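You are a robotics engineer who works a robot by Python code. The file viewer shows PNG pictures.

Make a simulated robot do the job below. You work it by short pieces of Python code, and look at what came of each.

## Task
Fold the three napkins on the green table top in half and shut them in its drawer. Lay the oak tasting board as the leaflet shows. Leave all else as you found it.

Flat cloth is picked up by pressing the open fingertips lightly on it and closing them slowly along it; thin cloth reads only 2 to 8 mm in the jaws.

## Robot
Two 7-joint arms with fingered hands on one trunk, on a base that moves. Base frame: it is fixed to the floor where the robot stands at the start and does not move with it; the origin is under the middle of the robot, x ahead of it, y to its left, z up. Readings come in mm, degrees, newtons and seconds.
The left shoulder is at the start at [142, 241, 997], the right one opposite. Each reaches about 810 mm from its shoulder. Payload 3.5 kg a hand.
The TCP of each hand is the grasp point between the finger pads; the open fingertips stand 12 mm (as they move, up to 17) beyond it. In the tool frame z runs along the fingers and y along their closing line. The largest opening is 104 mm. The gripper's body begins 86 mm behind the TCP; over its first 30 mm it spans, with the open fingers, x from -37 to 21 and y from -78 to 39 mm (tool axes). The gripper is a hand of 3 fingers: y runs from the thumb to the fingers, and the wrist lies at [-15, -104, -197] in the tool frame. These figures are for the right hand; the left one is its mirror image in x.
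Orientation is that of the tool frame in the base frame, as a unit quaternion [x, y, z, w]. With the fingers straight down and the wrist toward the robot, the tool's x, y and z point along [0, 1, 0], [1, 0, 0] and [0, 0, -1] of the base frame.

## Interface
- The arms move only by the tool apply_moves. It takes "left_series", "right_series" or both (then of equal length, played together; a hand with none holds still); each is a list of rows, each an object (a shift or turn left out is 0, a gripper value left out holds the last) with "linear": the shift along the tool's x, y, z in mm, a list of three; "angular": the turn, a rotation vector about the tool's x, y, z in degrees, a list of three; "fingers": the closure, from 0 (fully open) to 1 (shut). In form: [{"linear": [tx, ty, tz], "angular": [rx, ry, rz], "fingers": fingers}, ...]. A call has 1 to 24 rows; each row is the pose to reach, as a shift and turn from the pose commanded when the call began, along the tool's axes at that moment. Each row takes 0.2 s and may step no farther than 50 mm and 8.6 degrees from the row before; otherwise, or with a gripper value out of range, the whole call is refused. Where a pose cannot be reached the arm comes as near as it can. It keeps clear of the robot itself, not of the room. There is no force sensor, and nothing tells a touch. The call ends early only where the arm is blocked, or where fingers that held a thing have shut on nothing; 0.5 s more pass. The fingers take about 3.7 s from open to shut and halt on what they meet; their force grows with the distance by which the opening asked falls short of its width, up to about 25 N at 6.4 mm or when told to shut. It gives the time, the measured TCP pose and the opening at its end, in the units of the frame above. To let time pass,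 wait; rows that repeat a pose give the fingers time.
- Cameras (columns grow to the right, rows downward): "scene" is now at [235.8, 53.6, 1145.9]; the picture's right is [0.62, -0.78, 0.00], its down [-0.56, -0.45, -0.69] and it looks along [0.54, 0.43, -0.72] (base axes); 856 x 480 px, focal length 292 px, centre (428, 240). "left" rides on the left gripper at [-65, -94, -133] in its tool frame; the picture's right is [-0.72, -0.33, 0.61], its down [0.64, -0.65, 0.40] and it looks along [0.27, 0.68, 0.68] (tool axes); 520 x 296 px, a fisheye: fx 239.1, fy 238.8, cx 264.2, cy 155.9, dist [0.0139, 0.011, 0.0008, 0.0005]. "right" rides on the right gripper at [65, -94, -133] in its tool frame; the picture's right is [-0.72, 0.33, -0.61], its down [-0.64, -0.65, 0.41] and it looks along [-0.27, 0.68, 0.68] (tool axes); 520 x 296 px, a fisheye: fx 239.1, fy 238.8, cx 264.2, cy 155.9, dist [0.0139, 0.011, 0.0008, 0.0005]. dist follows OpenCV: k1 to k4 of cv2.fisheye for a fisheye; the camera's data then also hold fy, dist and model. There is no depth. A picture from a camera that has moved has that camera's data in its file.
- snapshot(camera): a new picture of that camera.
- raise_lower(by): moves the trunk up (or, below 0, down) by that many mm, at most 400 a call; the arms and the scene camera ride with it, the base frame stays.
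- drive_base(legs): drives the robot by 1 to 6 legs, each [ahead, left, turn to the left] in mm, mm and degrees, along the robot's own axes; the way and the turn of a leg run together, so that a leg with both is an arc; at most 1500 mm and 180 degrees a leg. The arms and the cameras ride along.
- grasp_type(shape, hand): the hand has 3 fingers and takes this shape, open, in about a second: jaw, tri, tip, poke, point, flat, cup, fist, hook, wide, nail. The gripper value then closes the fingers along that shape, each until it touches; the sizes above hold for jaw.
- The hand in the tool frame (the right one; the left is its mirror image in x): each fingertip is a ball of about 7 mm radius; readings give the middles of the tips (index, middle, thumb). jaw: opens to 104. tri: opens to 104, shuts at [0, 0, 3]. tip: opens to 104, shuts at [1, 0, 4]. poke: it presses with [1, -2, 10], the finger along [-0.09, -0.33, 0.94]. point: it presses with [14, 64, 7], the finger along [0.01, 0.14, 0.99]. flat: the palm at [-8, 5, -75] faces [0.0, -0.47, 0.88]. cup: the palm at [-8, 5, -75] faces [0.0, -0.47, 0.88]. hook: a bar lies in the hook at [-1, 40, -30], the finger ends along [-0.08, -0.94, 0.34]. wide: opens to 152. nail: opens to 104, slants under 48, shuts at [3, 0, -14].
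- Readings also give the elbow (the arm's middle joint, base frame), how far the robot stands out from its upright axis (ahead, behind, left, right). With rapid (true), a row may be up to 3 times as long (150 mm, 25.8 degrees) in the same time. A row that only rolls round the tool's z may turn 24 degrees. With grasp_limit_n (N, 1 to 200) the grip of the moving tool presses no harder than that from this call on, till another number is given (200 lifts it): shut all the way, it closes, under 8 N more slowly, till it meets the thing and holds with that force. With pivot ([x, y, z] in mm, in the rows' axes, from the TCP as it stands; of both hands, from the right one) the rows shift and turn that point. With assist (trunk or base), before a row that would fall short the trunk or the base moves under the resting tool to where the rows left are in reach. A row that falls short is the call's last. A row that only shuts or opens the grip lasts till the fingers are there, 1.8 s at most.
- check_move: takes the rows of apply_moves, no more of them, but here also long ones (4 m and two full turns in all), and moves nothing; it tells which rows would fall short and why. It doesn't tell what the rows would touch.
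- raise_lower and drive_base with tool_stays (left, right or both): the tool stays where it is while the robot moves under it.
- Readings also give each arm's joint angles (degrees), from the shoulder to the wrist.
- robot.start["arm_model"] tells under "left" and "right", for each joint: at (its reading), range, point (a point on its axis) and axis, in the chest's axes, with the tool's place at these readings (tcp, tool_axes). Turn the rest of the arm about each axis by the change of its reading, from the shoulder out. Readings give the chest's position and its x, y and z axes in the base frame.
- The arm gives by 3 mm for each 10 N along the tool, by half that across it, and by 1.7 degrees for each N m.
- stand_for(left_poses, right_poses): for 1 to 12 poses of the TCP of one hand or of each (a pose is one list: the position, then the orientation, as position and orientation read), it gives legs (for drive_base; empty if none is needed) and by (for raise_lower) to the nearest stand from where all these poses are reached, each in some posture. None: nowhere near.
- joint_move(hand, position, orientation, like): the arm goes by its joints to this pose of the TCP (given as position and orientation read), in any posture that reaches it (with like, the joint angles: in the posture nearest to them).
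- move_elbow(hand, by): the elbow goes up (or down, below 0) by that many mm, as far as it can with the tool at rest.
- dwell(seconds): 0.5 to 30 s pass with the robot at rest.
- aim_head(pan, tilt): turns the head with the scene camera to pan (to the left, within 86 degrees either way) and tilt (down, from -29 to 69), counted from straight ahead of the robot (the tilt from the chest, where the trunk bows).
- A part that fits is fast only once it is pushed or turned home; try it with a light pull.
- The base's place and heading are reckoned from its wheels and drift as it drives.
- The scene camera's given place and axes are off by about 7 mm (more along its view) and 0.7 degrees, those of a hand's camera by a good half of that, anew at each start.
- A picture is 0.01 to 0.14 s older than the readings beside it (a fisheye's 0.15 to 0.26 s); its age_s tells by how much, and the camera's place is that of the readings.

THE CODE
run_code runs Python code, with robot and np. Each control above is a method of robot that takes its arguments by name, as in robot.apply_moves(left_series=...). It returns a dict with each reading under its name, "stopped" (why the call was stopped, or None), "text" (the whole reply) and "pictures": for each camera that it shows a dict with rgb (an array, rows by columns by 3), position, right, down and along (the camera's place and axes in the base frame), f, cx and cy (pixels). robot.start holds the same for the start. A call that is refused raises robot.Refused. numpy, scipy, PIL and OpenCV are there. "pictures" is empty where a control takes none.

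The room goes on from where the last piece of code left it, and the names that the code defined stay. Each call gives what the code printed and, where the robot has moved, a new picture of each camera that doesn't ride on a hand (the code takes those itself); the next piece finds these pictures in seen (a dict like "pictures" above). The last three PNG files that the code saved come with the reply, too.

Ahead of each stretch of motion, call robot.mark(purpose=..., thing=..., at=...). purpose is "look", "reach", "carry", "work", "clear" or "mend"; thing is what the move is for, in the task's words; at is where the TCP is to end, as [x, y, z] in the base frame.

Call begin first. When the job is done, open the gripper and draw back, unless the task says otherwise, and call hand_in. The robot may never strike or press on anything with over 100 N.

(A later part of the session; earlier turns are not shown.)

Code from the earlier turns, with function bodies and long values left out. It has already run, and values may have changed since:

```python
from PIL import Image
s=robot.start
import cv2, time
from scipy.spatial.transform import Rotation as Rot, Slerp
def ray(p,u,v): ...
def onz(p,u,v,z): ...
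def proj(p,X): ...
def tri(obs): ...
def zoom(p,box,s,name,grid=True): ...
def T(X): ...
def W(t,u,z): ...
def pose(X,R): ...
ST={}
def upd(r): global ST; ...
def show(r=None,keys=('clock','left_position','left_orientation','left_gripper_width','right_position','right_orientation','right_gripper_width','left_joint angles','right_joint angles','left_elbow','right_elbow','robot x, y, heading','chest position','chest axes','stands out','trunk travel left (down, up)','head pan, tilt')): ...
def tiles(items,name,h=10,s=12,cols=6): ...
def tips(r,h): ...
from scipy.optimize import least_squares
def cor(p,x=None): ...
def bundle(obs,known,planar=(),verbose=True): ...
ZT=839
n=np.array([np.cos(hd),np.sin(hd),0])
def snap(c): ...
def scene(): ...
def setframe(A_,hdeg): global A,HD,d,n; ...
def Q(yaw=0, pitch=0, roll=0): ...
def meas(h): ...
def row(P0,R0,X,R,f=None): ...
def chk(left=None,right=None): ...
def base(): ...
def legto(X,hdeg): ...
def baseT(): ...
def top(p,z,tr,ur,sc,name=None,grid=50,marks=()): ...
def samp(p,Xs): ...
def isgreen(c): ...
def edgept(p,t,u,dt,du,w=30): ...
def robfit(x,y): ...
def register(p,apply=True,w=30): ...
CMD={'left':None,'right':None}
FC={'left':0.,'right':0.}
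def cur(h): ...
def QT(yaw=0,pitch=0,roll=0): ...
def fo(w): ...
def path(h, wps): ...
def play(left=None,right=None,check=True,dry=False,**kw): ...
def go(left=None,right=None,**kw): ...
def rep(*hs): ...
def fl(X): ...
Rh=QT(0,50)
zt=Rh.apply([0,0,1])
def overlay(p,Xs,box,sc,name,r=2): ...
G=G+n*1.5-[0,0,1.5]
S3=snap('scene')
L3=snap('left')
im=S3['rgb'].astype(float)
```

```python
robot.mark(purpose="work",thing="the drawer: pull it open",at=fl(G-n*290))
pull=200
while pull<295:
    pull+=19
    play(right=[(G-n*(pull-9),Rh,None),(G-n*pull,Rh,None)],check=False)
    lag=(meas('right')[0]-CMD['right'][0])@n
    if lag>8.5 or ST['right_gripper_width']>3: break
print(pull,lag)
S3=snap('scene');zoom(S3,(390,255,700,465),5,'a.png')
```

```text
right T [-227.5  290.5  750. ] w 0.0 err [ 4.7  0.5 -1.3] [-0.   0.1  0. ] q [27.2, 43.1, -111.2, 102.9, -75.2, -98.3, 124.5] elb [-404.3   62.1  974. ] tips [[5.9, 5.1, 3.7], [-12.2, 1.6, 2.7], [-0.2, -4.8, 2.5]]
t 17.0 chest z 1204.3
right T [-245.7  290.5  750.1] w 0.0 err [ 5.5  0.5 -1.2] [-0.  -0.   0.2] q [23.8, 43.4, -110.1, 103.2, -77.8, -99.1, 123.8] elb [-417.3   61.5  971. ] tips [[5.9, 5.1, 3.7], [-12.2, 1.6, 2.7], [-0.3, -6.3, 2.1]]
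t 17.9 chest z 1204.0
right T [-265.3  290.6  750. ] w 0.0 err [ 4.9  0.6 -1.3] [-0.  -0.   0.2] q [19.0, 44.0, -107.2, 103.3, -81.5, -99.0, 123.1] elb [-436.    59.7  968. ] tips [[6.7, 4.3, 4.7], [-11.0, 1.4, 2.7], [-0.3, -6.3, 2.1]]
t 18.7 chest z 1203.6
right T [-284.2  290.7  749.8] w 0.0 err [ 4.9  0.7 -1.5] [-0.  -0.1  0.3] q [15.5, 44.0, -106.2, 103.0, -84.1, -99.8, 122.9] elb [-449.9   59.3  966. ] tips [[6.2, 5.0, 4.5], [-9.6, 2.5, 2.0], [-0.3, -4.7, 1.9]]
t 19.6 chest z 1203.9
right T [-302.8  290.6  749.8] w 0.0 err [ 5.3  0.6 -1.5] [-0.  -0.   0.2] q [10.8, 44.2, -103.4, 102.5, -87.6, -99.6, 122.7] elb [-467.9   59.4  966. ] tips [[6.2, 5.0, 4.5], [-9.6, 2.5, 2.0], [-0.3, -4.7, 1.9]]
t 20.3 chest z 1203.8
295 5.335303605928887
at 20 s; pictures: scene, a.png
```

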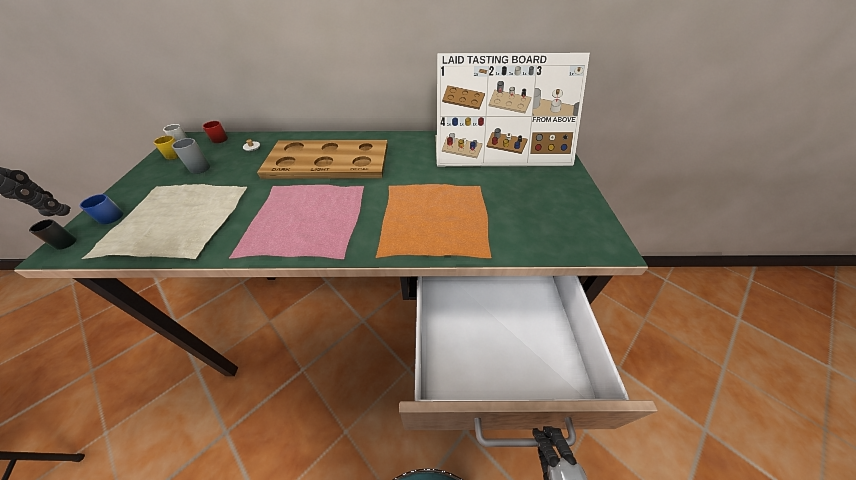

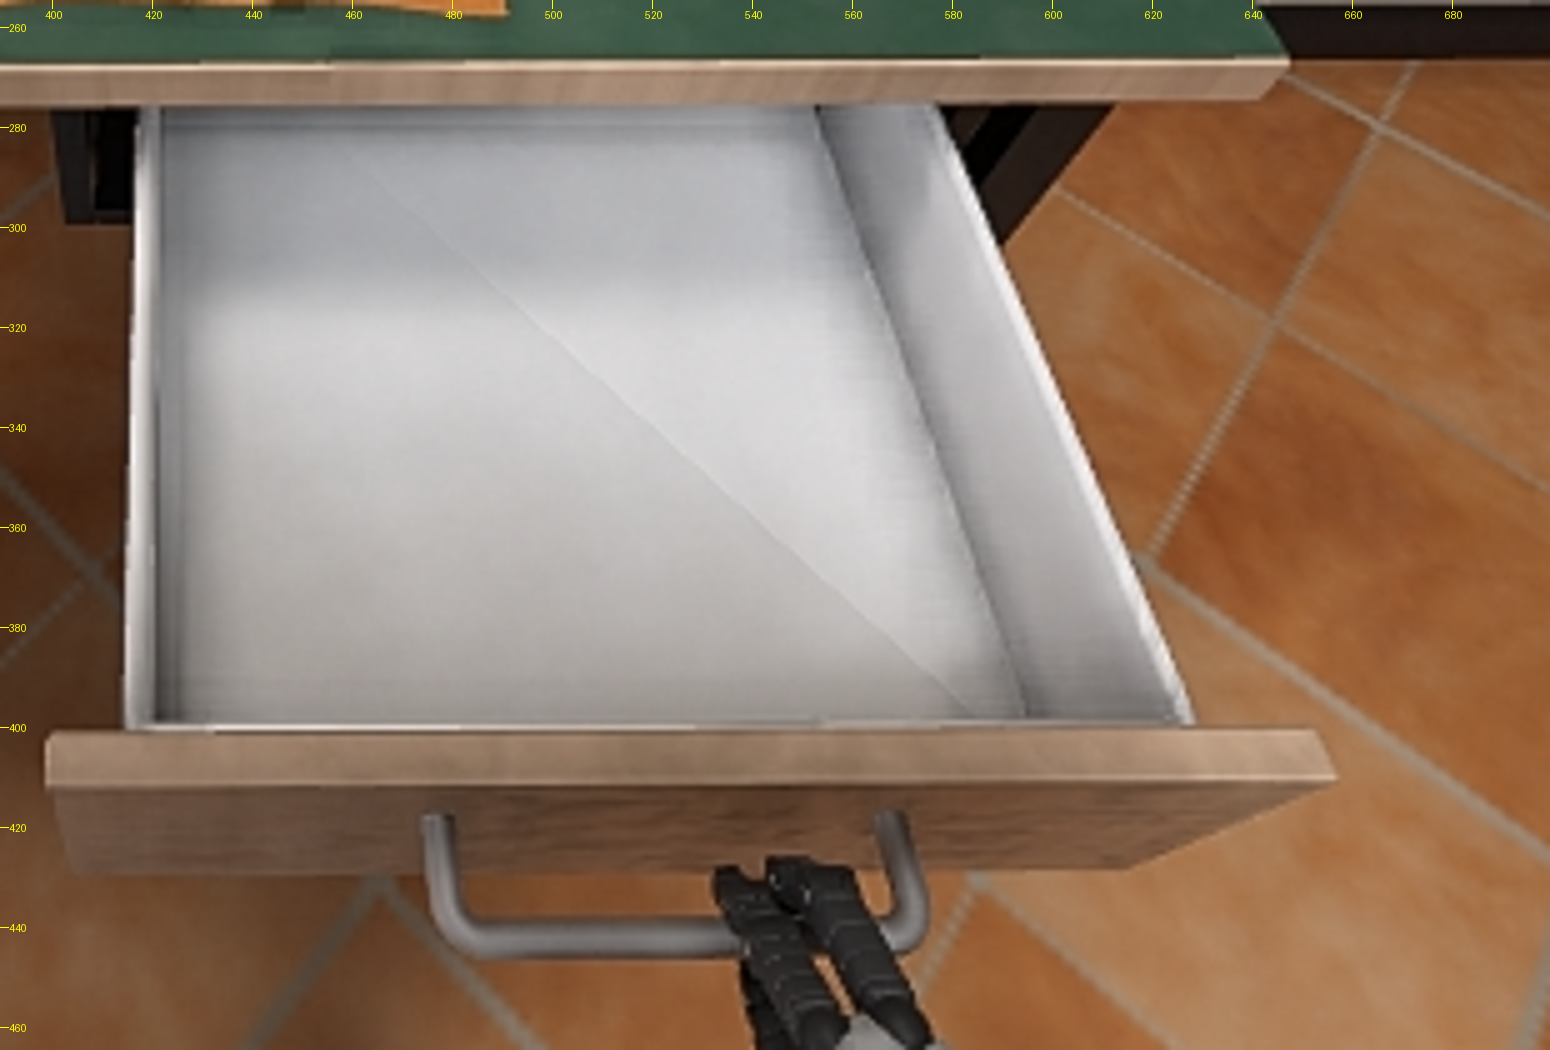

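```python
def outline(p,tr,ur,z=None,sc=2):
    im=top(p,ZT+1.5 if z is None else z,tr,ur,sc).astype(int)
    m=((im[...,0]-im[...,1])>-8)&(im.sum(2)>250)
    m=cv2.morphologyEx(m.astype(np.uint8),cv2.MORPH_OPEN,np.ones((5,5)))
    k,lab,st,_=cv2.connectedComponentsWithStats(m);i=1+np.argmax(st[1:,4]);m=lab==i
    return m,(lambda r:tr[1]-r/sc),(lambda c:ur[1]-c/sc)
def napkin(p,uc):
    m,ft,fu=outline(p,(8,318),(uc-160,uc+160))
    rs,cs=np.nonzero(m);tc,ucc=ft(rs.mean()),fu(cs.mean());print('centre',round(tc,1),round(ucc,1),'area',m.sum()/4)
    for u in ucc+np.array([-120,-100,-50,0,50,100,120]):
        c=int((uc+160-u)*2);r=np.nonzero(m[:,c])[0]
        if len(r): print(' u %.0f: t %.1f..%.1f mid %.1f len %.1f'%(u,ft(r.max()),ft(r.min()),ft((r.max()+r.min())/2),(r.max()-r.min())/2))
    for t in tc+np.array([-120,-60,0,60,120]):
        r=int((318-t)*2);c=np.nonzero(m[r])[0]
        if len(c): print(' t %.0f: u %.1f..%.1f mid %.1f'%(t,fu(c.max()),fu(c.min()),fu((c.max()+c.min())/2)))
    return tc,ucc
tc,uc=napkin(S3,465)
Gr=cur('right')[0]+n*3
Rn=QT(0,1.2)
wr=[(Gr,Rh,fo(30),5),(Gr-28*zt,Rh,fo(40),2),(W(-290,290,900),QT(0,35),fo(54),5),(W(-30,335,930),QT(0,12),None,8),(W(tc,uc-105,875),Rn,None,7)]
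wl=[(cur('left')[0],cur('left')[1],0,7),(W(-30,740,1010),QT(0,1),fo(54),11),(W(tc,uc+105,875),Rn,None,9)]
go(left=wl,right=wr,dry=True)
```

```text
centre 161.1 465.8 area 69026.5
 u 346: t 22.5..287.0 mid 154.8 len 264.5
 u 366: t 23.5..287.0 mid 155.2 len 263.5
 u 416: t 30.5..292.5 mid 161.5 len 262.0
 u 466: t 30.0..297.5 mid 163.8 len 267.5
 u 516: t 32.5..297.0 mid 164.8 len 264.5
 u 566: t 31.0..292.5 mid 161.8 len 261.5
 u 586: t 27.5..290.5 mid 159.0 len 263.0
 t 41: u 340.5..601.5 mid 471.0
 t 101: u 338.0..598.5 mid 468.2
 t 161: u 330.0..597.0 mid 463.5
 t 221: u 332.0..592.0 mid 462.0
 t 281: u 333.0..596.0 mid 464.5
left rows 27 max step 42.8 0.1
right rows 27 max step 40.1 4.0
left hand would fall short: row 20, 21, 22, 23, 24 (row 20: joint 1, 2 at its end (1 is at the shoulder); short by 22.0 mm and 0.0 degrees; another posture of the arm reaches the last pose; with assist the robot looks for a place from which the rows are in reach)
right hand would fall short: row 10, 11, 12, 13, 14, 15, 16, 17, 18, 19, 20, 21, 22, 23, 24 (row 10: joint 4 at its end (1 is at the shoulder); short by 8.0 mm and 1.0 degrees; another posture of the arm reaches the last pose; with assist the robot looks for a place from which the rows are in reach)
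at 20 s; pictures: scene
```

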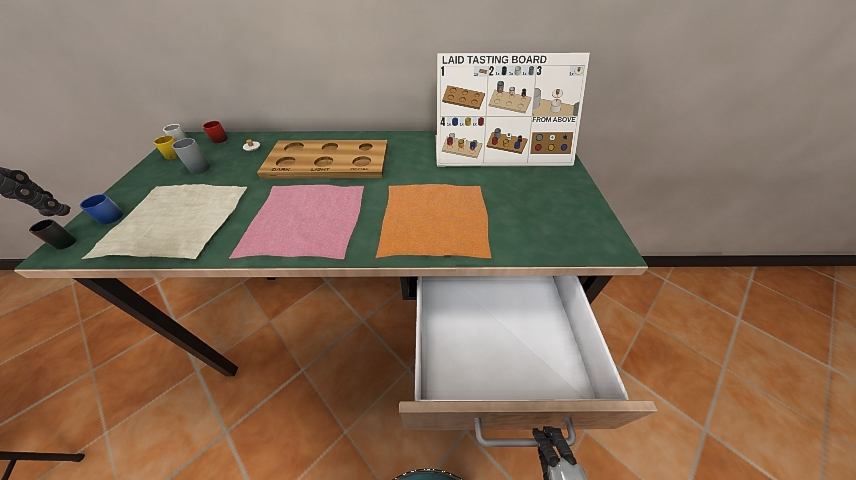

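```python
AM=s['arm_model']
def chestM(r=None):
    r=r or ST
    M=np.array(r['chest axes']).T;U,_,Vt=np.linalg.svd(M);return np.array(r['chest position']),U@Vt
def fk(h,q,ch=None):
    m=AM[h];c,M=ch or chestM();R=np.eye(3);t=np.zeros(3);pts=[]
    for i in range(7):
        a=np.array(m['axis'][i]);a/=np.linalg.norm(a);p=np.array(m['point'][i])
        pts.append(c+M@(R@p+t))
        Ri=Rot.from_rotvec(a*np.radians(q[i]-m['at'][i])).as_matrix()
        t=t+R@(p-Ri@p);R=R@Ri
    Ta=np.array(m['tool_axes']).T
    return c+M@(R@np.array(m['tcp'])+t),Rot.from_matrix(M@R@Ta),pts
for h in('left','right'):
    X,R,pts=fk(h,ST[h+'_joint angles']);print(X-meas(h)[0],np.degrees((R.inv()*meas(h)[1]).magnitude()),pts[3],ST[h+'_elbow'])
def ik(h,X,R,q0,ez=None,ch=None,wq=.05):
    lo,hi=np.array(AM[h]['range']).T
    def f(q):
        P_,R_,pts=fk(h,q,ch);r=[P_-X,np.degrees((R_.inv()*R).as_rotvec())*4,(q-q0)*wq]
        if ez is not None: r.append([(pts[3][2]-ez)*.3])
        return np.concatenate(r)
    o=least_squares(f,np.clip(q0,lo+1,hi-1),bounds=(lo,hi));P_,R_,pts=fk(h,o.x,ch)
    return o.x,np.linalg.norm(P_-X),pts
for ez in (1050,1100,1150,1200):
    for h,sg,q0 in(('left',1,[60,20,60,70,-30,-70,-60]),('right',-1,[60,20,-60,70,30,-70,60])):
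        q,e,pts=ik(h,W(160,466+sg*105,850),Rn,np.array(q0,float),ez,wq=.01);print(h,ez,q,round(e,1),T(pts[3]))
```

```text
[-0.3 -0.4 -0.2] 0.12365020910489614 [-131.3  842.8 1117. ] [-132.0, 842.0, 1117.0]
[0.4 0.2 0.2] 0.14392842290302688 [188.6 -64.8 965.5] [188.0, -65.0, 966.0]
left 1050 [ 60.6 -16.2   2.   40.7 -19.5 -57.3  13.4] 0.1 [-221.9  646.3 1050.3]
right 1050 [ 63.3   3.5 -38.2  46.4  15.9 -59.3  27.8] 0.0 [-210.7  247.8 1050.1]
left 1100 [ 76.8   4.5 -78.3  40.6  41.5 -51.7  47.7] 0.0 [-185.3  725.  1099.8]
right 1100 [ 76.8  11.6 -79.4  46.4  44.4 -50.7  45.7] 0.0 [-189.8  215.  1100. ]
left 1150 [  90.3    2.6 -118.3   40.7   72.4  -39.3   58.9] 0.0 [-172.5  717.5 1149.7]
right 1150 [  89.9   10.1 -114.1   46.4   68.3  -39.    56.7] 0.0 [-176.1  221.  1149.9]
left 1200 [  98.6   -3.7 -147.    43.    97.3  -28.1   63. ] 2.5 [-170.5  694.3 1183.1]
right 1200 [ 100.1    2.  -147.    47.3   95.7  -25.1   61.3] 1.2 [-170.5  253.3 1190.9]
at 20 s; pictures: none, as the robot has not moved
```

```python
tR,tL=156,162
wr=[(Gr,Rh,fo(30),5),(Gr-28*zt,Rh,fo(40),2),(W(-305,290,845),QT(0,48),fo(54),3),(W(-90,320,900),QT(0,25),None,7),(W(tR,uc-105,875),Rn,None,9)]
go(right=wr,dry=True)
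for mid in [(-150,780,960),(-130,700,980),(-100,650,950),(-170,800,930),(-120,620,1000)]:
    wl=[(W(*mid),QT(0,1),fo(54),12),(W(tL,uc+105,875),Rn,None,12)]
    print(mid);go(left=wl,dry=True)
```

```text
right rows 26 max step 38.3 4.0
every row is in reach
(-150, 780, 960)
left rows 24 max step 44.8 0.1
left hand would fall short: row 8, 9, 10, 11, 12 (row 8: joint 4 at its end (1 is at the shoulder); short by 12.0 mm and 0.0 degrees; another posture of the arm reaches the last pose; with assist the robot looks for a place from which the rows are in reach)
(-130, 700, 980)
left rows 24 max step 38.1 0.1
left hand would fall short: row 6, 7, 8, 9, 10, 11, 12, 13, 17, 18, 19, 20, 21, 22, 23, 24 (row 6: joint 4 at its end (1 is at the shoulder); short by 20.0 mm and 0.0 degrees; another posture of the arm reaches the last pose; with assist the robot looks for a place from which the rows are in reach)
(-100, 650, 950)
left rows 24 max step 36.8 0.1
left hand would fall short: row 5, 6, 7, 8, 9, 10, 11, 16, 17, 18, 19, 20, 21, 22, 23, 24 (row 5: joint 4 at its end (1 is at the shoulder); short by 8.0 mm and 0.0 degrees; another posture of the arm reaches the last pose; with assist the robot looks for a place from which the rows are in reach)
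(-170, 800, 930)
left rows 24 max step 48.2 0.1
left hand would fall short: row 8, 9, 10, 11, 12, 13 (row 8: joint 4 at its end (1 is at the shoulder); short by 19.0 mm and 0.0 degrees; another posture of the arm reaches the last pose; with assist the robot looks for a place from which the rows are in reach)
(-120, 620, 1000)
left rows 24 max step 37.2 0.1
left hand would fall short: row 5, 6, 7, 8, 9, 10, 11, 12, 13, 16, 17, 18, 19, 20, 21, 22, 23, 24 (row 5: joint 4 at its end (1 is at the shoulder); short by 19.0 mm and 0.0 degrees; another posture of the arm reaches the last pose; with assist the robot looks for a place from which the rows are in reach)
at 20 s; pictures: scene
```

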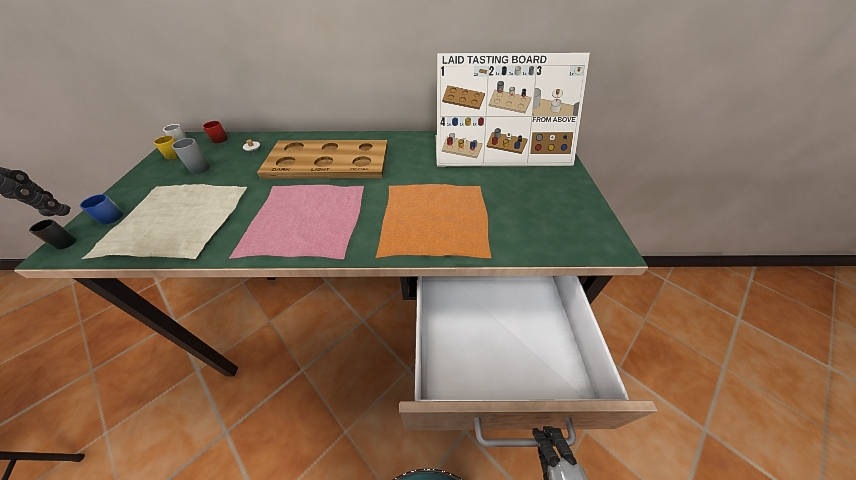

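```python
for mid in [(-100,880,950),(-60,850,1000),(-120,860,930),(-80,800,960),(-20,800,960),(0,850,1020)]:
    wl=[(W(*mid),QT(0,1),fo(54),12),(W(tL,uc+105,875),Rn,None,12)]
    print(mid);go(left=wl,dry=True)
```

```text
(-100, 880, 950)
left rows 24 max step 48.3 0.1
every row is in reach
(-60, 850, 1000)
left rows 24 max step 43.0 0.1
every row is in reach
(-120, 860, 930)
left rows 24 max step 47.8 0.1
every row is in reach
(-80, 800, 960)
left rows 24 max step 38.7 0.1
every row is in reach
(-20, 800, 960)
left rows 24 max step 34.0 0.1
every row is in reach
(0, 850, 1020)
left rows 24 max step 40.2 0.1
every row is in reach
at 20 s; pictures: scene
```

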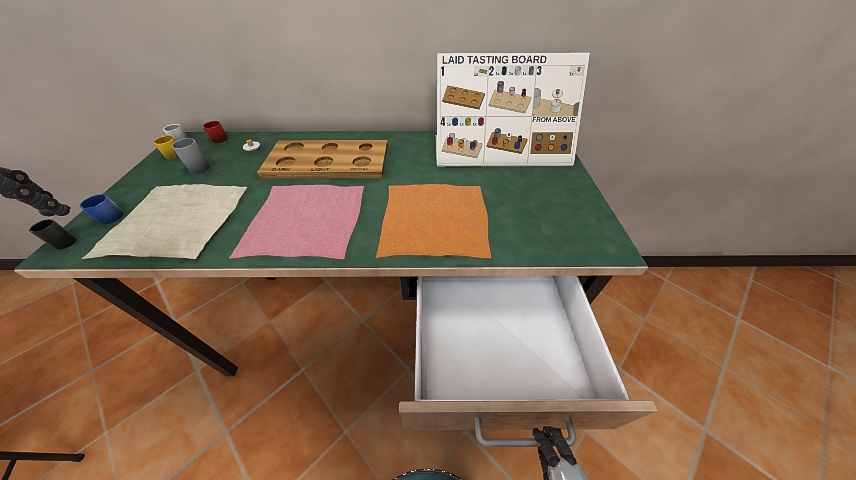

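```python
tR,tL=157,162
robot.mark(purpose="clear",thing="the drawer's handle",at=fl(Gr-28*zt))
play(right=[(Gr,Rh,fo(32))]*1+[(Gr,Rh,fo(32))]*0,check=False)
print(ST['right_gripper_width'])
if ST['right_gripper_width']<20: play(right=[(Gr,Rh,fo(32))]*3,check=False)
robot.mark(purpose="reach",thing="the orange napkin",at=fl(W(160,uc,850)))
wr=[(Gr-28*zt,Rh,fo(40),3),(W(-305,290,845),QT(0,48),fo(54),3),(W(-90,320,900),QT(0,25),None,7),(W(tR,uc-105,868),Rn,None,10)]
wl=[(W(-80,800,960),QT(0,1),fo(54),11),(W(tL,uc+105,868),Rn,None,12)]
go(left=wl,right=wr)
L4=snap('left');R4=snap('right');S4=snap('scene')
def pair(a,b,name,sc=1.8):
    I=Image.fromarray(np.hstack([a['rgb'],b['rgb']]));I.resize((int(I.width*sc),int(I.height*sc)),Image.BICUBIC).save(name)
pair(L4,R4,'a.png')
```

```text
right T [-303.8  289.8  750.1] w 0.2 err [ 1.4 -0.2 -1.2] [ 0.1 -0.   0.1] q [10.8, 44.4, -103.5, 102.7, -87.6, -99.5, 122.5] elb [-468.2   58.5  965.9] tips [[6.0, 7.2, 6.2], [-10.2, 4.2, 2.6], [-0.4, -8.1, 2.5]]
t 21.0 chest z 1203.8
0.2
right T [-305.   289.7  751.1] w 34.6 err [ 0.2 -0.3 -0.2] [ 0.1  0.  -0.1] q [10.7, 44.5, -103.6, 102.9, -87.8, -99.6, 122.3] elb [-468.6   57.5  967. ] tips [[5.9, 23.0, 4.8], [-10.2, 23.9, 3.1], [-0.1, -24.2, 2.5]]
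t 21.8 chest z 1203.8
left T [ 42.  679.8 904.8] w 54.4 err [-120.   109.    36.8] [ 0.1 -0.1  0.1] q [-66.6, 146.9, 47.0, 99.2, 50.9, -43.8, 91.2] elb [-211.8  876.9 1256. ] tips [[-6.4, 33.2, 3.8], [11.4, 33.5, 3.7], [0.3, -35.0, 2.3]]
right T [ 36.8 340.5 889.3] w 52.4 err [-120.2  -20.3   21.3] [-11.4   0.    0.2] q [60.0, 36.0, -69.2, 104.5, 15.9, -71.8, 67.7] elb [-262.9   92.3 1053. ] tips [[6.2, 33.9, 3.9], [-11.1, 34.9, 3.6], [-0.3, -34.1, 2.5]]
t 25.9 chest z 1204.7
at 26 s; pictures: scene, a.png
```

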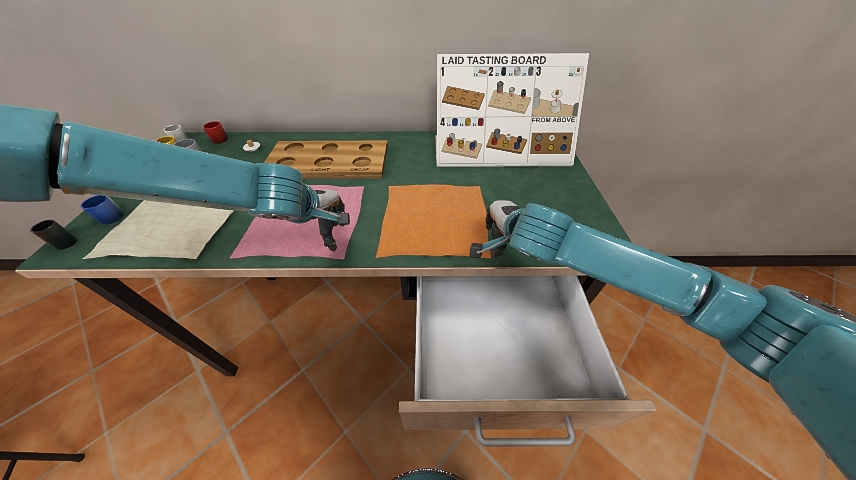

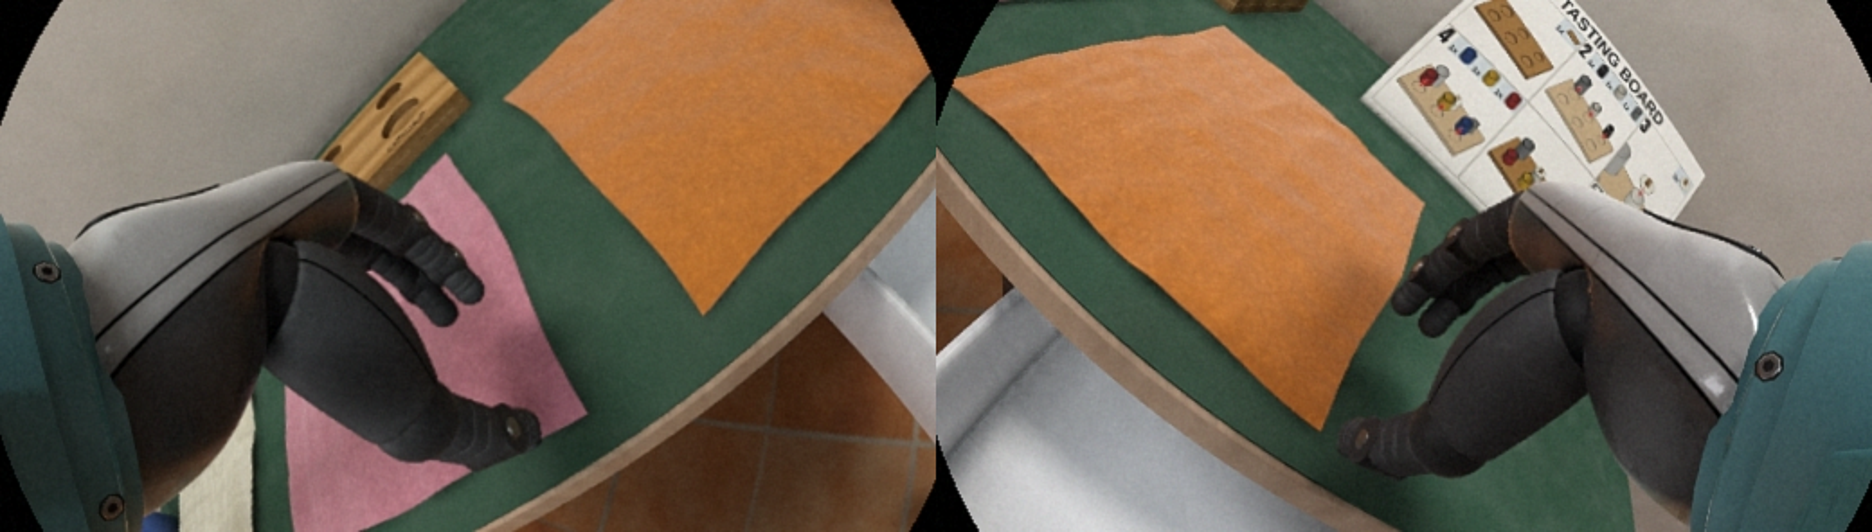

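```python
print(ST['text'][:1500])
CMD={'left':None,'right':None}
qa=np.array(ST['left_joint angles'])
for tg,ez in [((120,571,930),1120),((120,571,930),1080),((100,600,950),1100),((140,571,900),1080)]:
    qb,e,pts=ik('left',W(*tg),Rn,np.array([70,10,-60,60,30,-60,45.]),ez,wq=.01);print(tg,qb,e)
    for a in np.linspace(0,1,7):
        X,R,pts=fk('left',qa+(qb-qa)*a);print('   ',T(X),T(pts[3]),R.apply([0,0,1]).round(2))
```

```text
clock: 25.9
left_position: [459.3, 690.8, 904.8]
left_orientation: [0.577, 0.817, 0.007, 0.006]
left_gripper_width: 54.4
left_shape: jaw
left_fingertips: [[-6.4, 33.2, 3.8], [11.4, 33.5, 3.7], [0.3, -35.0, 2.3]]
left_joint angles: [-66.6, 146.9, 47.0, 99.2, 50.9, -43.8, 91.2]
left_elbow: [154.0, 791.0, 1256.0]
left hand out of reach, approached as far as the arm can: row 17 (row 17: joint 1, 2 at its end (1 is at the shoulder); short by 26.0 mm and 0.0 degrees)
right_position: [568.6, 369.6, 889.3]
right_orientation: [0.574, 0.811, 0.09, 0.063]
right_gripper_width: 52.4
right_shape: jaw
right_fingertips: [[6.2, 33.9, 3.9], [-11.1, 34.9, 3.6], [-0.3, -34.1, 2.5]]
right_joint angles: [60.0, 36.0, -69.2, 104.5, 15.9, -71.8, 67.7]
right_elbow: [370.0, 35.0, 1053.0]
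left joints allow a turn about the tool's z of: [30.0, 0.0]
right joints allow a turn about the tool's z of: [140.0, -160.0]
trunk travel left (down, up): [-298.0, 456.0]
robot x, y, heading: [-24.2, 317.2, 19.5]
stands out: [650.0, 240.0, 460.0, 470.0]
chest position: [19.4, 331.9, 1204.7]
chest axes: [[0.9356, 0.3288, -0.1283], [-0.3315, 0.9434, 0.0002], [0.1211, 0.0423, 0.9917]]
head pan, tilt: [0.0, 48.1]
(120, 571, 930) [ 79.9  16.  -75.1  69.2  40.1 -69.5  55.7] 0.0010502509945952301
    [ 42.4 679.4 905.2] [-211.8  876.  1256.3] [ 0.  0. -1.]
    [  58.5  984.2 1018. ] [-314.   968.9 1302. ] [ 0.1  0.3 -0.9]
    [ -52.9 1163.3 1006.5] [-413.8 1022.8 1255.5] [ 0.   0.3 -1. ]
    [-107.2 1156.1  877.6] [-443.1 1027.3 1150. ] [ 0.  0. -1.]
    [-40.6 994.3 779.8] [-381.8  981.7 1059.2] [ 0.1 -0.2 -1. ]
    [ 63.7 769.8 807.4] [-271.7  895.4 1045.9] [-0.  -0.3 -1. ]
    [120. 571. 930.] [-185.5  785.  1120. ] [ 0.  0. -1.]
(120, 571, 930) [ 70.4  11.9 -57.3  69.2  27.9 -75.6  46.3] 0.0006457651872218262
    [ 42.4 679.4 905.2] [-211.8  876.  1256.3] [ 0.  0. -1.]
    [  64.3  980.3 1022.3] [-313.2  970.3 1297. ] [ 0.1  0.3 -0.9]
    [ -45.6 1167.3 1019.4] [-413.3 1023.8 1248.9] [-0.   0.3 -0.9]
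    [-110.1 1177.1  894. ] [-447.3 1026.1 1141.7] [-0.   0.1 -1. ]
    [ -52.2 1028.9  784.6] [-393.3  976.5 1044.1] [-0.  -0.1 -1. ]
    [ 58.9 799.3 800.4] [-286.8  884.4 1018.4] [-0.  -0.2 -1. ]
    [120. 571. 930.] [-197.1  767.2 1080. ] [ 0.  0. -1.]
(100, 600, 950) [ 74.3  21.4 -64.4  80.2  35.8 -77.5  51.9] 0.0012622816650178464
    [ 42.4 679.4 905.2] [-211.8  876.  1256.3] [ 0.  0. -1.]
    [  59.9  964.5 1017.4] [-309.3  965.4 1302.5] [ 0.1  0.3 -0.9]
    [ -40.1 1138.7 1021.4] [-407.4 1019.9 1263.5] [-0.   0.3 -0.9]
    [ -98.1 1148.3  915.1] [-444.1 1029.7 1165.5] [-0.   0.1 -1. ]
    [ -47.2 1012.9  822.7] [-396.1  993.3 1072.3] [ 0.  -0.1 -1. ]
    [ 48.4 804.  839.1] [-293.4  917.2 1044.1] [-0.  -0.2 -1. ]
    [100. 600. 950.] [-199.5  814.8 1100. ] [ 0.  0. -1.]
(140, 571, 900) [ 70.7   8.6 -58.6  58.4  27.7 -67.8  44.1] 0.0002594984763910431
    [ 42.4 679.4 905.2] [-211.8  876.  1256.3] [ 0.  0. -1.]
    [  67.7  992.2 1025.6] [-315.1  972.1 1295.6] [ 0.1  0.3 -0.9]
    [ -49.7 1189.4 1017.6] [-416.1 1025.2 1243.8] [ 0.   0.3 -0.9]
    [-119.2 1199.6  877.3] [-448.1 1024.3 1132.9] [-0.   0.1 -1. ]
    [ -56.5 1043.4  754.3] [-390.1  969.3 1035. ] [-0.  -0.2 -1. ]
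    [ 65.3 804.7 765.3] [-281.6  871.3 1013.3] [-0.  -0.2 -1. ]
    [140. 571. 900.] [-195.3  749.5 1080. ] [ 0.  0. -1.]
at 26 s; pictures: none, as the robot has not moved
```

```python
from scipy.optimize import minimize
lo,hi=np.array(AM['left']['range']).T
def segstat(h,q1,q2,N=9):
    Ps=[fk(h,q1+(q2-q1)*a) for a in np.linspace(0,1,N)];X=np.array([p[0] for p in Ps]);a,b=X[0],X[-1]
    tt=np.clip((X-a)@(b-a)/((b-a)@(b-a)+1e-6),0,1);dev=np.linalg.norm(X-(a+tt[:,None]*(b-a)),axis=1)
    tilt=[np.degrees((p[1].inv()*Rn).magnitude()) for p in Ps]
    return X,dev,np.array(tilt)
qb,e,pts=ik('left',W(110,590,930),Rn,np.array([70,10,-60,60,30,-60,45.]),1100,wq=.01)
def cost(qv):
    c=0
    for q1,q2 in((qa,qv),(qv,qb)):
        X,dev,ti=segstat('left',q1,q2)
        c+=np.linalg.norm(np.diff(X,axis=0),axis=1).sum()+20*np.maximum(0,905-X[:,2]).max()+5*max(0,dev.max()-120)+ti.max()*3+5*max(0,min(X[0,2],X[-1,2])-X[:,2].min()-20)
    wv=fk('left',qv)[2][5];ch,M=chestM();wl_=M.T@(wv-ch)
    return c+10*max(0,250-wl_[0])
best=None
for q0 in ([0,90,20,125,80,-90,40],[20,80,-20,125,50,-90,60],[-20,90,10,125,60,-90,60]):
    o=minimize(cost,q0,method='Powell',bounds=list(zip(lo+5,hi-5)),options=dict(maxfev=1200))
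    print(o.fun,o.x)
    if best is None or o.fun<best.fun: best=o
qv=best.x
for q1,q2 in((qa,qv),(qv,qb)):
    X,dev,ti=segstat('left',q1,q2)
    for x,a,b in zip(X,dev,ti): print(T(x),round(a),round(b))
print(qb)
```

```text
880.319823687053 [  0.9  73.8  19.7 135.3  64.2 -69.   35. ]
907.1364042137782 [ 24.2  82.3 -18.8 127.3  50.  -50.3  46.5]
883.4369089879974 [ 11.8  72.1   2.9 131.   58.4 -63.   29.9]
[ 42.4 679.4 905.2] 0 0
[ 42.9 755.6 949. ] 55 6
[ 27.8 817.5 985.2] 87 10
[   2.7  862.5 1010.9] 101 12
[ -26.1  889.1 1026.1] 100 12
[ -53.6  897.2 1033. ] 88 10
[ -76.2  887.8 1035.7] 68 7
[ -92.7  863.2 1038.8] 39 6
[-104.3  826.4 1046.3] 0 12
[-104.3  826.4 1046.3] 0 12
[ -75.8  834.7 1018.6] 34 13
[-46.5 824.2 986.9] 59 18
[-16.8 795.8 956.7] 72 21
[ 11.7 753.9 932.5] 72 23
[ 37.7 705.2 916.6] 63 22
[ 61.2 657.5 910. ] 48 17
[ 84.2 617.7 913.6] 28 10
[110. 590. 930.] 0 0
[ 74.9  19.  -67.8  74.9  35.8 -73.3  52.8]
at 26 s; pictures: none, as the robot has not moved
```

```python
robot.mark(purpose="mend",thing="left arm out of its joint limit, on to the orange napkin",at=fl(W(110,590,935)))
Xv,Rv,_=fk('left',qv)
upd(robot.joint_move(hand='left',position=fl(Xv),orientation=fl(Rv.as_quat()),like=fl(qv)));rep('left')
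upd(robot.joint_move(hand='left',position=fl(W(110,590,935)),orientation=fl(Rn.as_quat()),like=fl(qb)));rep()
_play=play
def play(left=None,right=None,check=True,dry=False,**kw):
    seq={h:w for h,w in(('left',left),('right',right)) if w}
    N=max(len(w) for w in seq.values())
    for h in seq: seq[h]=list(seq[h])+[seq[h][-1]]*(N-len(seq[h]))
    for h,w in seq.items():
        Pp,Rp=cur(h);ms=ma=0
        for X,R,f in w:
            ms=max(ms,np.linalg.norm(X-Pp));ma=max(ma,np.degrees((Rp.inv()*R).magnitude()));Pp,Rp=X,R
        if ms>49.5 or ma>8.5 or dry: print(h,'rows',N,'max step',round(ms,1),round(ma,1))
        if (ms>49.5 or ma>8.5) and not dry: raise Exception('step too long')
    if check or dry:
        idx=np.unique(np.round(np.linspace(0,N-1,min(N,24))).astype(int))
        r=robot.check_move(**{h+'_series':[row(*cur(h),*w[i][:2]) for i in idx] for h,w in seq.items()})
        ok='fall short' not in r['text']
        if dry or not ok: print('\n'.join(l for l in r['text'].split('\n') if 'fingertips' not in l))
        if dry: return ok
        if not ok: raise Exception('out of reach')
    nch=(N+23)//24;cuts=np.round(np.linspace(0,N,nch+1)).astype(int)
    for a,b in zip(cuts[:-1],cuts[1:]):
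        r=upd(robot.apply_moves(**{h+'_series':[row(*cur(h),*x) for x in w[a:b]] for h,w in seq.items()},**kw))
        for h,w in seq.items():
            CMD[h]=w[b-1][:2]
            for x in w[a:b]:
                if x[2] is not None: FC[h]=x[2]
        if r.get('stopped') or 'out of reach' in r['text'] or 'short by' in r['text']:
            print(r['text'])
            for h in seq: CMD[h]=None
            raise Exception('stopped')
    rep(*seq.keys())
```

```text
left T [-104.1  826.8 1046.5] w 54.4  q [1.6, 73.7, 19.5, 135.2, 64.6, -69.5, 34.9] elb [-450.6 1022.8 1124. ] tips [[-6.4, 33.2, 3.8], [11.4, 33.5, 3.7], [0.3, -35.0, 2.3]]
t 28.8 chest z 1203.9
left T [109.8 590.3 935.4] w 54.4  q [74.0, 18.5, -65.0, 75.1, 34.6, -74.9, 51.1] elb [-196.7  800.3 1096. ] tips [[-6.4, 33.2, 3.8], [11.4, 33.5, 3.7], [0.3, -35.0, 2.3]]
right T [ 36.5 340.8 889.4] w 52.4  q [60.0, 36.1, -69.2, 104.7, 15.7, -71.9, 67.8] elb [-262.9   92.3 1052. ] tips [[6.2, 33.9, 3.9], [-11.1, 34.9, 3.6], [-0.3, -34.1, 2.5]]
t 31.6 chest z 1204.5
at 32 s; pictures: scene
```

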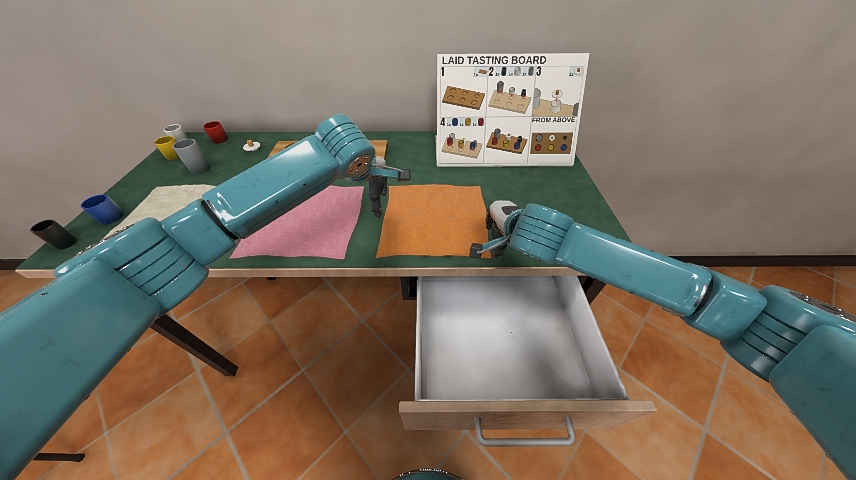

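```python
robot.mark(purpose="reach",thing="the orange napkin",at=fl(W(160,uc,849)))
FC['left']=FC['right']=fo(54)
zp=848.5
go(left=[(W(tL,uc+105,866),Rn,None,7),(W(tL,uc+105,zp),Rn,None,4)],right=[(W(tR,uc-105,866),Rn,None,7),(W(tR,uc-105,zp),Rn,None,4)])
L4=snap('left');R4=snap('right');S4=snap('scene');pair(L4,R4,'a.png')
top(S4,ZT+1.5,(-20,340),(280,650),2.5,'b.png')
```

```text
left T [162.2 570.6 852.7] w 54.2 err [ 0.2 -0.1  4.2] [ 0.1 -0.  -0.1] q [73.4, 1.7, -65.4, 37.3, 32.9, -53.4, 41.7] elb [-191.   712.3 1090. ] tips [[-6.4, 33.2, 3.8], [11.4, 33.5, 3.7], [0.3, -35.0, 2.3]]
right T [156.9 361.1 852.2] w 52.6 err [-0.1  0.3  3.7] [-0.1  0.1 -0.4] q [71.7, 10.7, -66.4, 47.4, 35.6, -54.2, 40.5] elb [-197.8  217.7 1082. ] tips [[6.2, 33.9, 3.9], [-11.1, 34.9, 3.6], [-1.0, -34.5, 2.7]]
t 34.1 chest z 1204.7
at 34 s; pictures: scene, a.png, b.png
```

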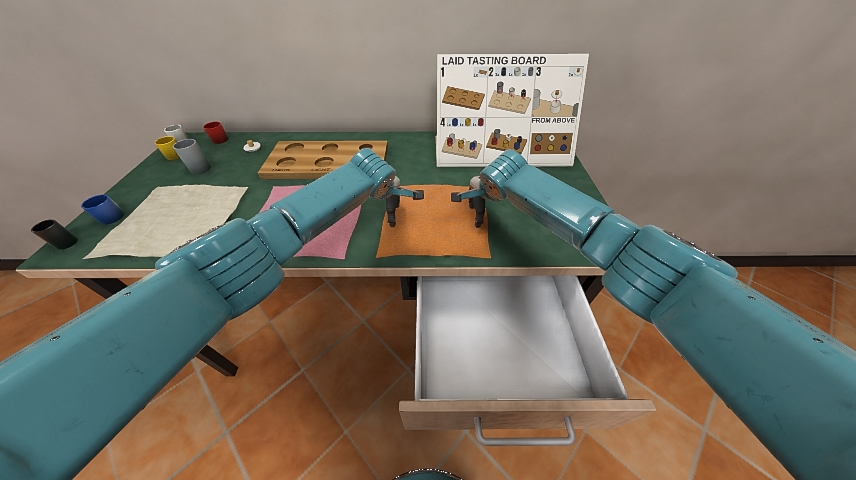

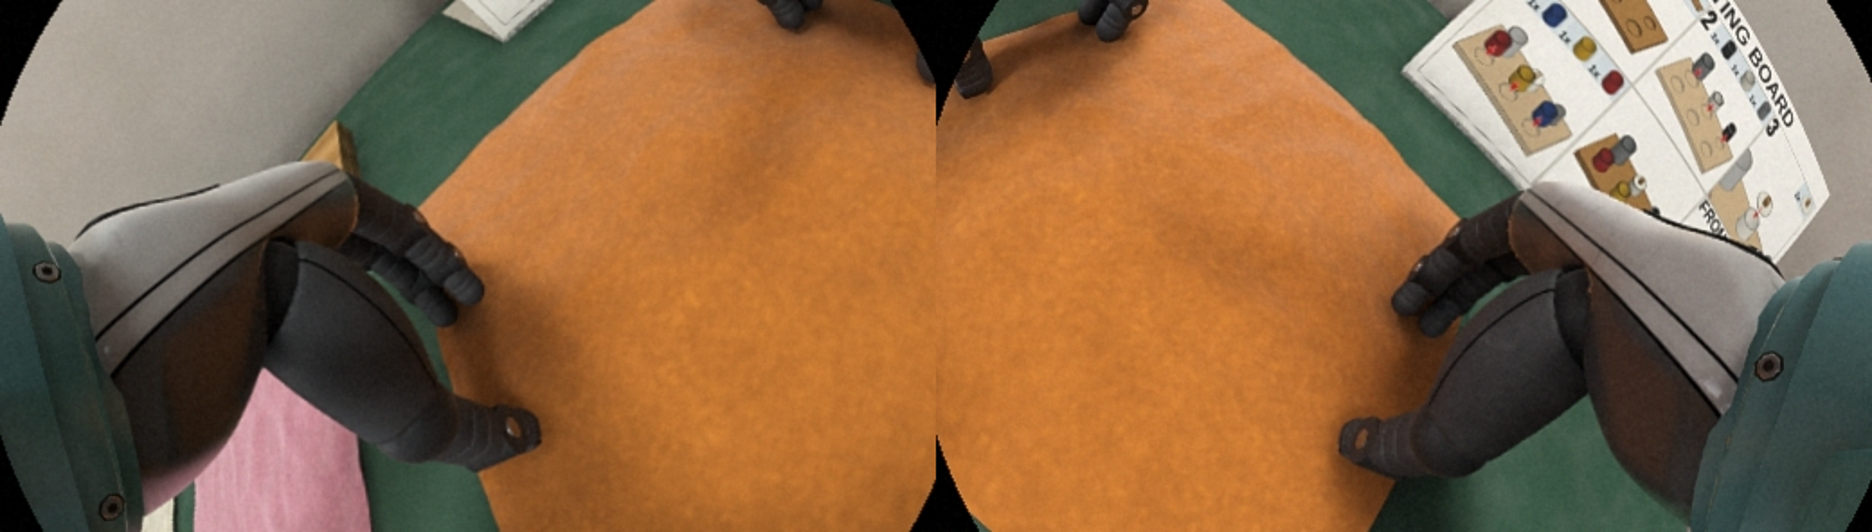

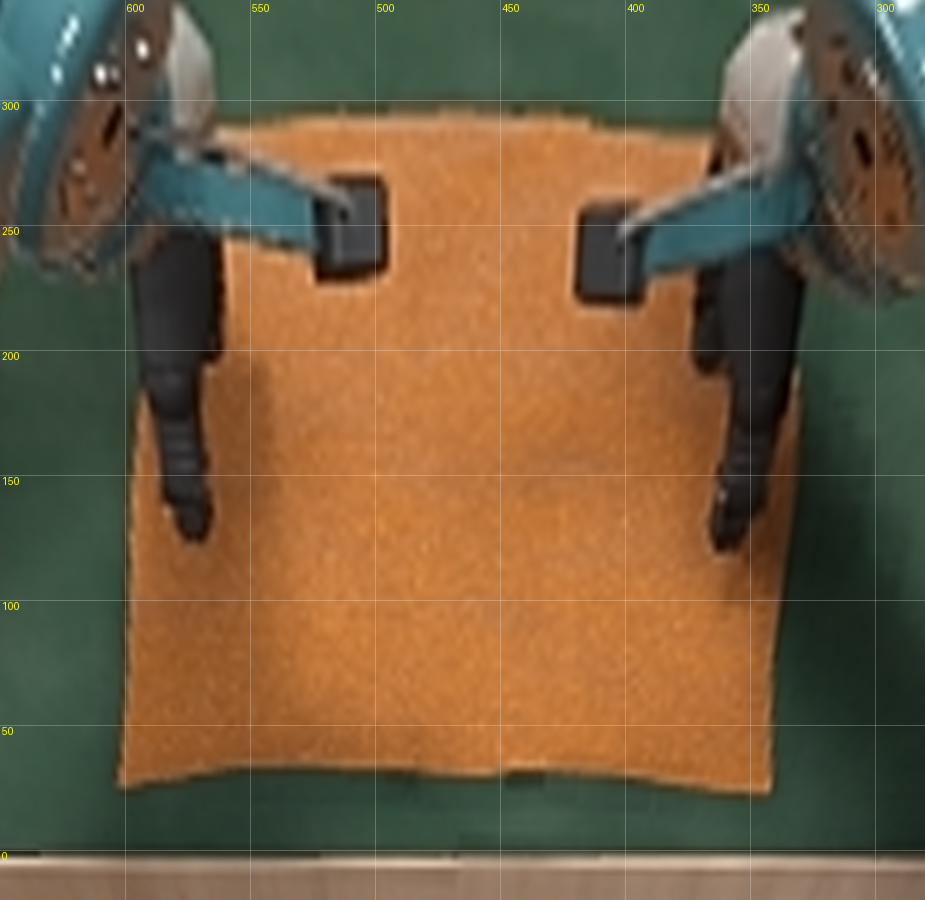

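```python
robot.mark(purpose="work",thing="the orange napkin: pinch its middle line",at=fl(W(160,uc,850)))
def pinch(tl,ul,tr,ur,z,N=12):
    f0=FC['left']
    fs=list(np.linspace(f0,1,N+1)[1:])+[1,1,1]
    play(left=[(W(tl,ul,z),Rn,f) for f in fs],right=[(W(tr,ur,z),Rn,f) for f in fs],check=False)
pinch(tL,uc+105,tR,uc-105,850)
L4=snap('left');R4=snap('right');S4=snap('scene');pair(L4,R4,'a.png')
top(S4,ZT+1.5,(-20,340),(280,650),2.5,'b.png')
```

```text
STOPPED stopped in row 2 (left hand): the held thing left the tool; the commanded pose is now the measured one
clock: 35.6
left_position: [610.1, 628.7, 853.0]
left_orientation: [0.574, 0.819, 0.008, 0.006]
left_gripper_width: 48.8
left_shape: jaw
left_fingertips: [[-5.9, 30.4, 4.7], [11.3, 33.3, 5.4], [-0.3, -34.0, 2.9]]
left_joint angles: [73.5, 1.8, -65.4, 37.7, 32.7, -53.8, 42.0]
left_elbow: [229.0, 643.0, 1090.0]
right_position: [675.9, 430.1, 852.7]
right_orientation: [0.574, 0.819, 0.01, 0.007]
right_gripper_width: 49.1
right_shape: jaw
right_fingertips: [[6.1, 29.0, 4.1], [-10.2, 29.0, 4.1], [-1.2, -37.0, 2.5]]
right_joint angles: [71.9, 10.6, -66.3, 47.4, 35.5, -54.4, 40.6]
right_elbow: [389.0, 176.0, 1082.0]
left joints allow a turn about the tool's z of: [30.0, -20.0]
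right joints allow a turn about the tool's z of: [30.0, -30.0]
trunk travel left (down, up): [-299.0, 455.0]
robot x, y, heading: [-24.2, 317.3, 19.5]
stands out: [770.0, 240.0, 300.0, 350.0]
chest position: [19.4, 332.2, 1204.3]
chest axes: [[0.9356, 0.3288, -0.1287], [-0.3316, 0.9434, 0.0], [0.1214, 0.0427, 0.9917]]
head pan, tilt: [0.0, 48.0]
stopped in row 2 (left hand): the held thing left the tool; the commanded pose is now the measured one
Traceback (most recent call last):
  File "code34", line 7, in <module>
    pinch(tL,uc+105,tR,uc-105,850)
    ~~~~~^^^^^^^^^^^^^^^^^^^^^^^^^
  File "code34", line 6, in pinch
    play(left=[(W(tl,ul,z),Rn,f) for f in fs],right=[(W(tr,ur,z),Rn,f) for f in fs],check=False)
    ~~~~^^^^^^^^^^^^^^^^^^^^^^^^^^^^^^^^^^^^^^^^^^^^^^^^^^^^^^^^^^^^^^^^^^^^^^^^^^^^^^^^^^^^^^^^
  File "code32", line 34, in play
    raise Exception('stopped')
Exception: stopped
at 36 s; pictures: scene
```

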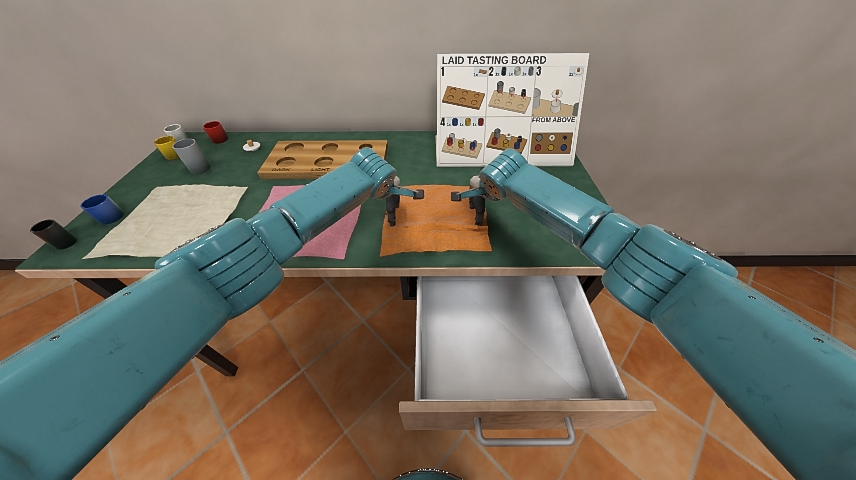

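```python
rep()
L4=snap('left');R4=snap('right');S4=snap('scene');pair(L4,R4,'a.png')
top(S4,ZT+1.5,(-20,340),(280,650),2.5,'b.png')
```

```text
left T [163.1 570.5 853. ] w 48.8  q [73.5, 1.8, -65.4, 37.7, 32.7, -53.8, 42.0] elb [-191.   712.3 1090. ] tips [[-5.9, 30.4, 4.7], [11.3, 33.3, 5.4], [-0.3, -34.0, 2.9]]
right T [158.2 361.4 852.7] w 49.1  q [71.9, 10.6, -66.3, 47.4, 35.5, -54.4, 40.6] elb [-197.5  218.7 1082. ] tips [[6.1, 29.0, 4.1], [-10.2, 29.0, 4.1], [-1.2, -37.0, 2.5]]
t 35.6 chest z 1204.3
at 36 s; pictures: a.png, b.png
```

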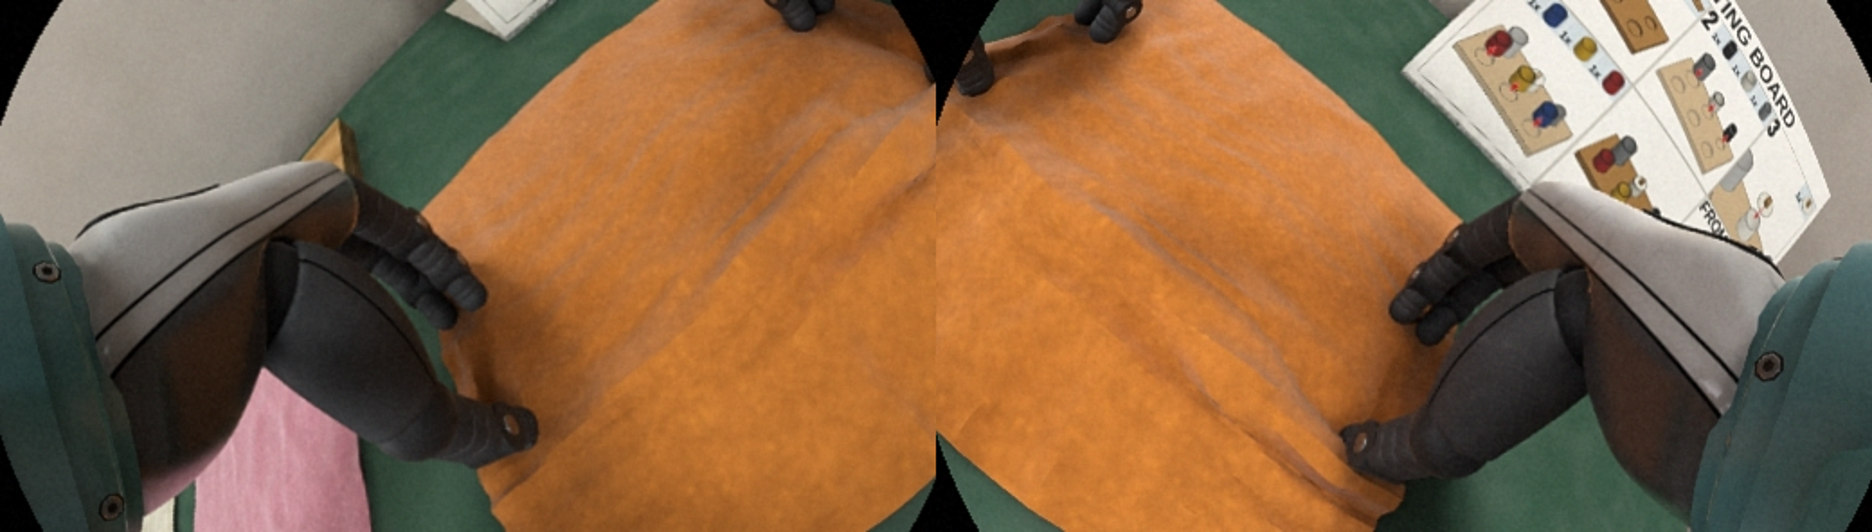

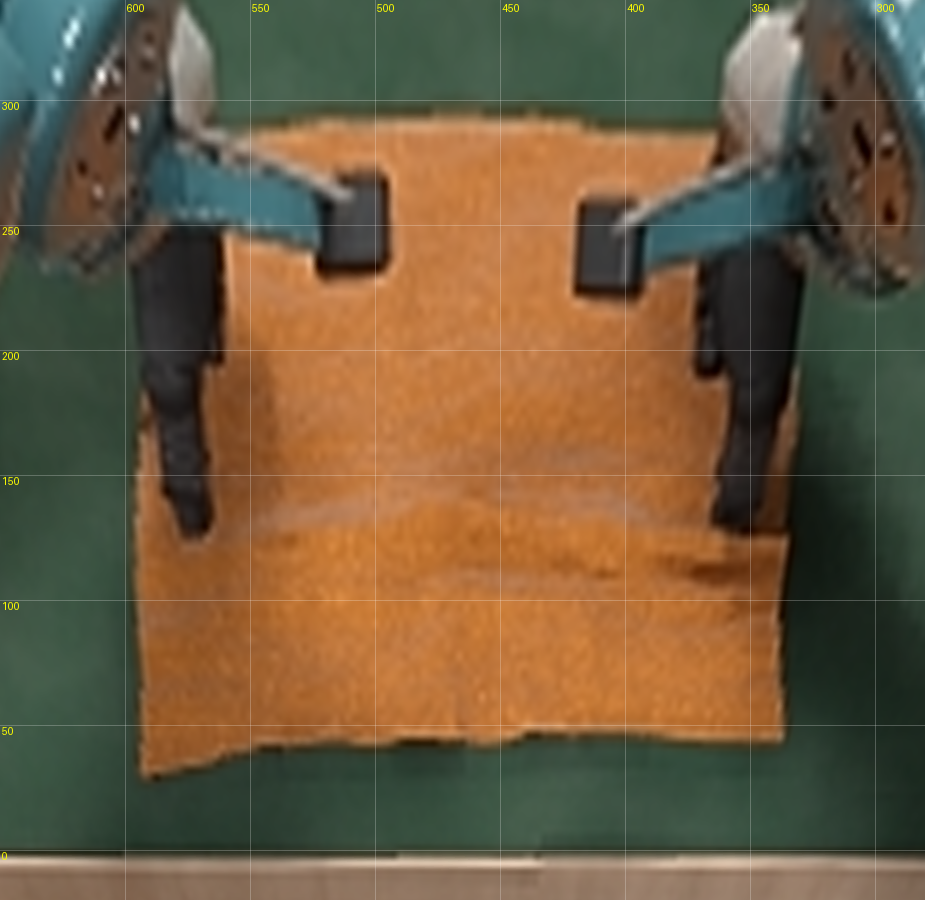

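```python
zoom(L4,(200,100,400,296),5,'a.png');zoom(R4,(120,100,320,296),5,'b.png')
```

```text
at 36 s; pictures: a.png, b.png
```

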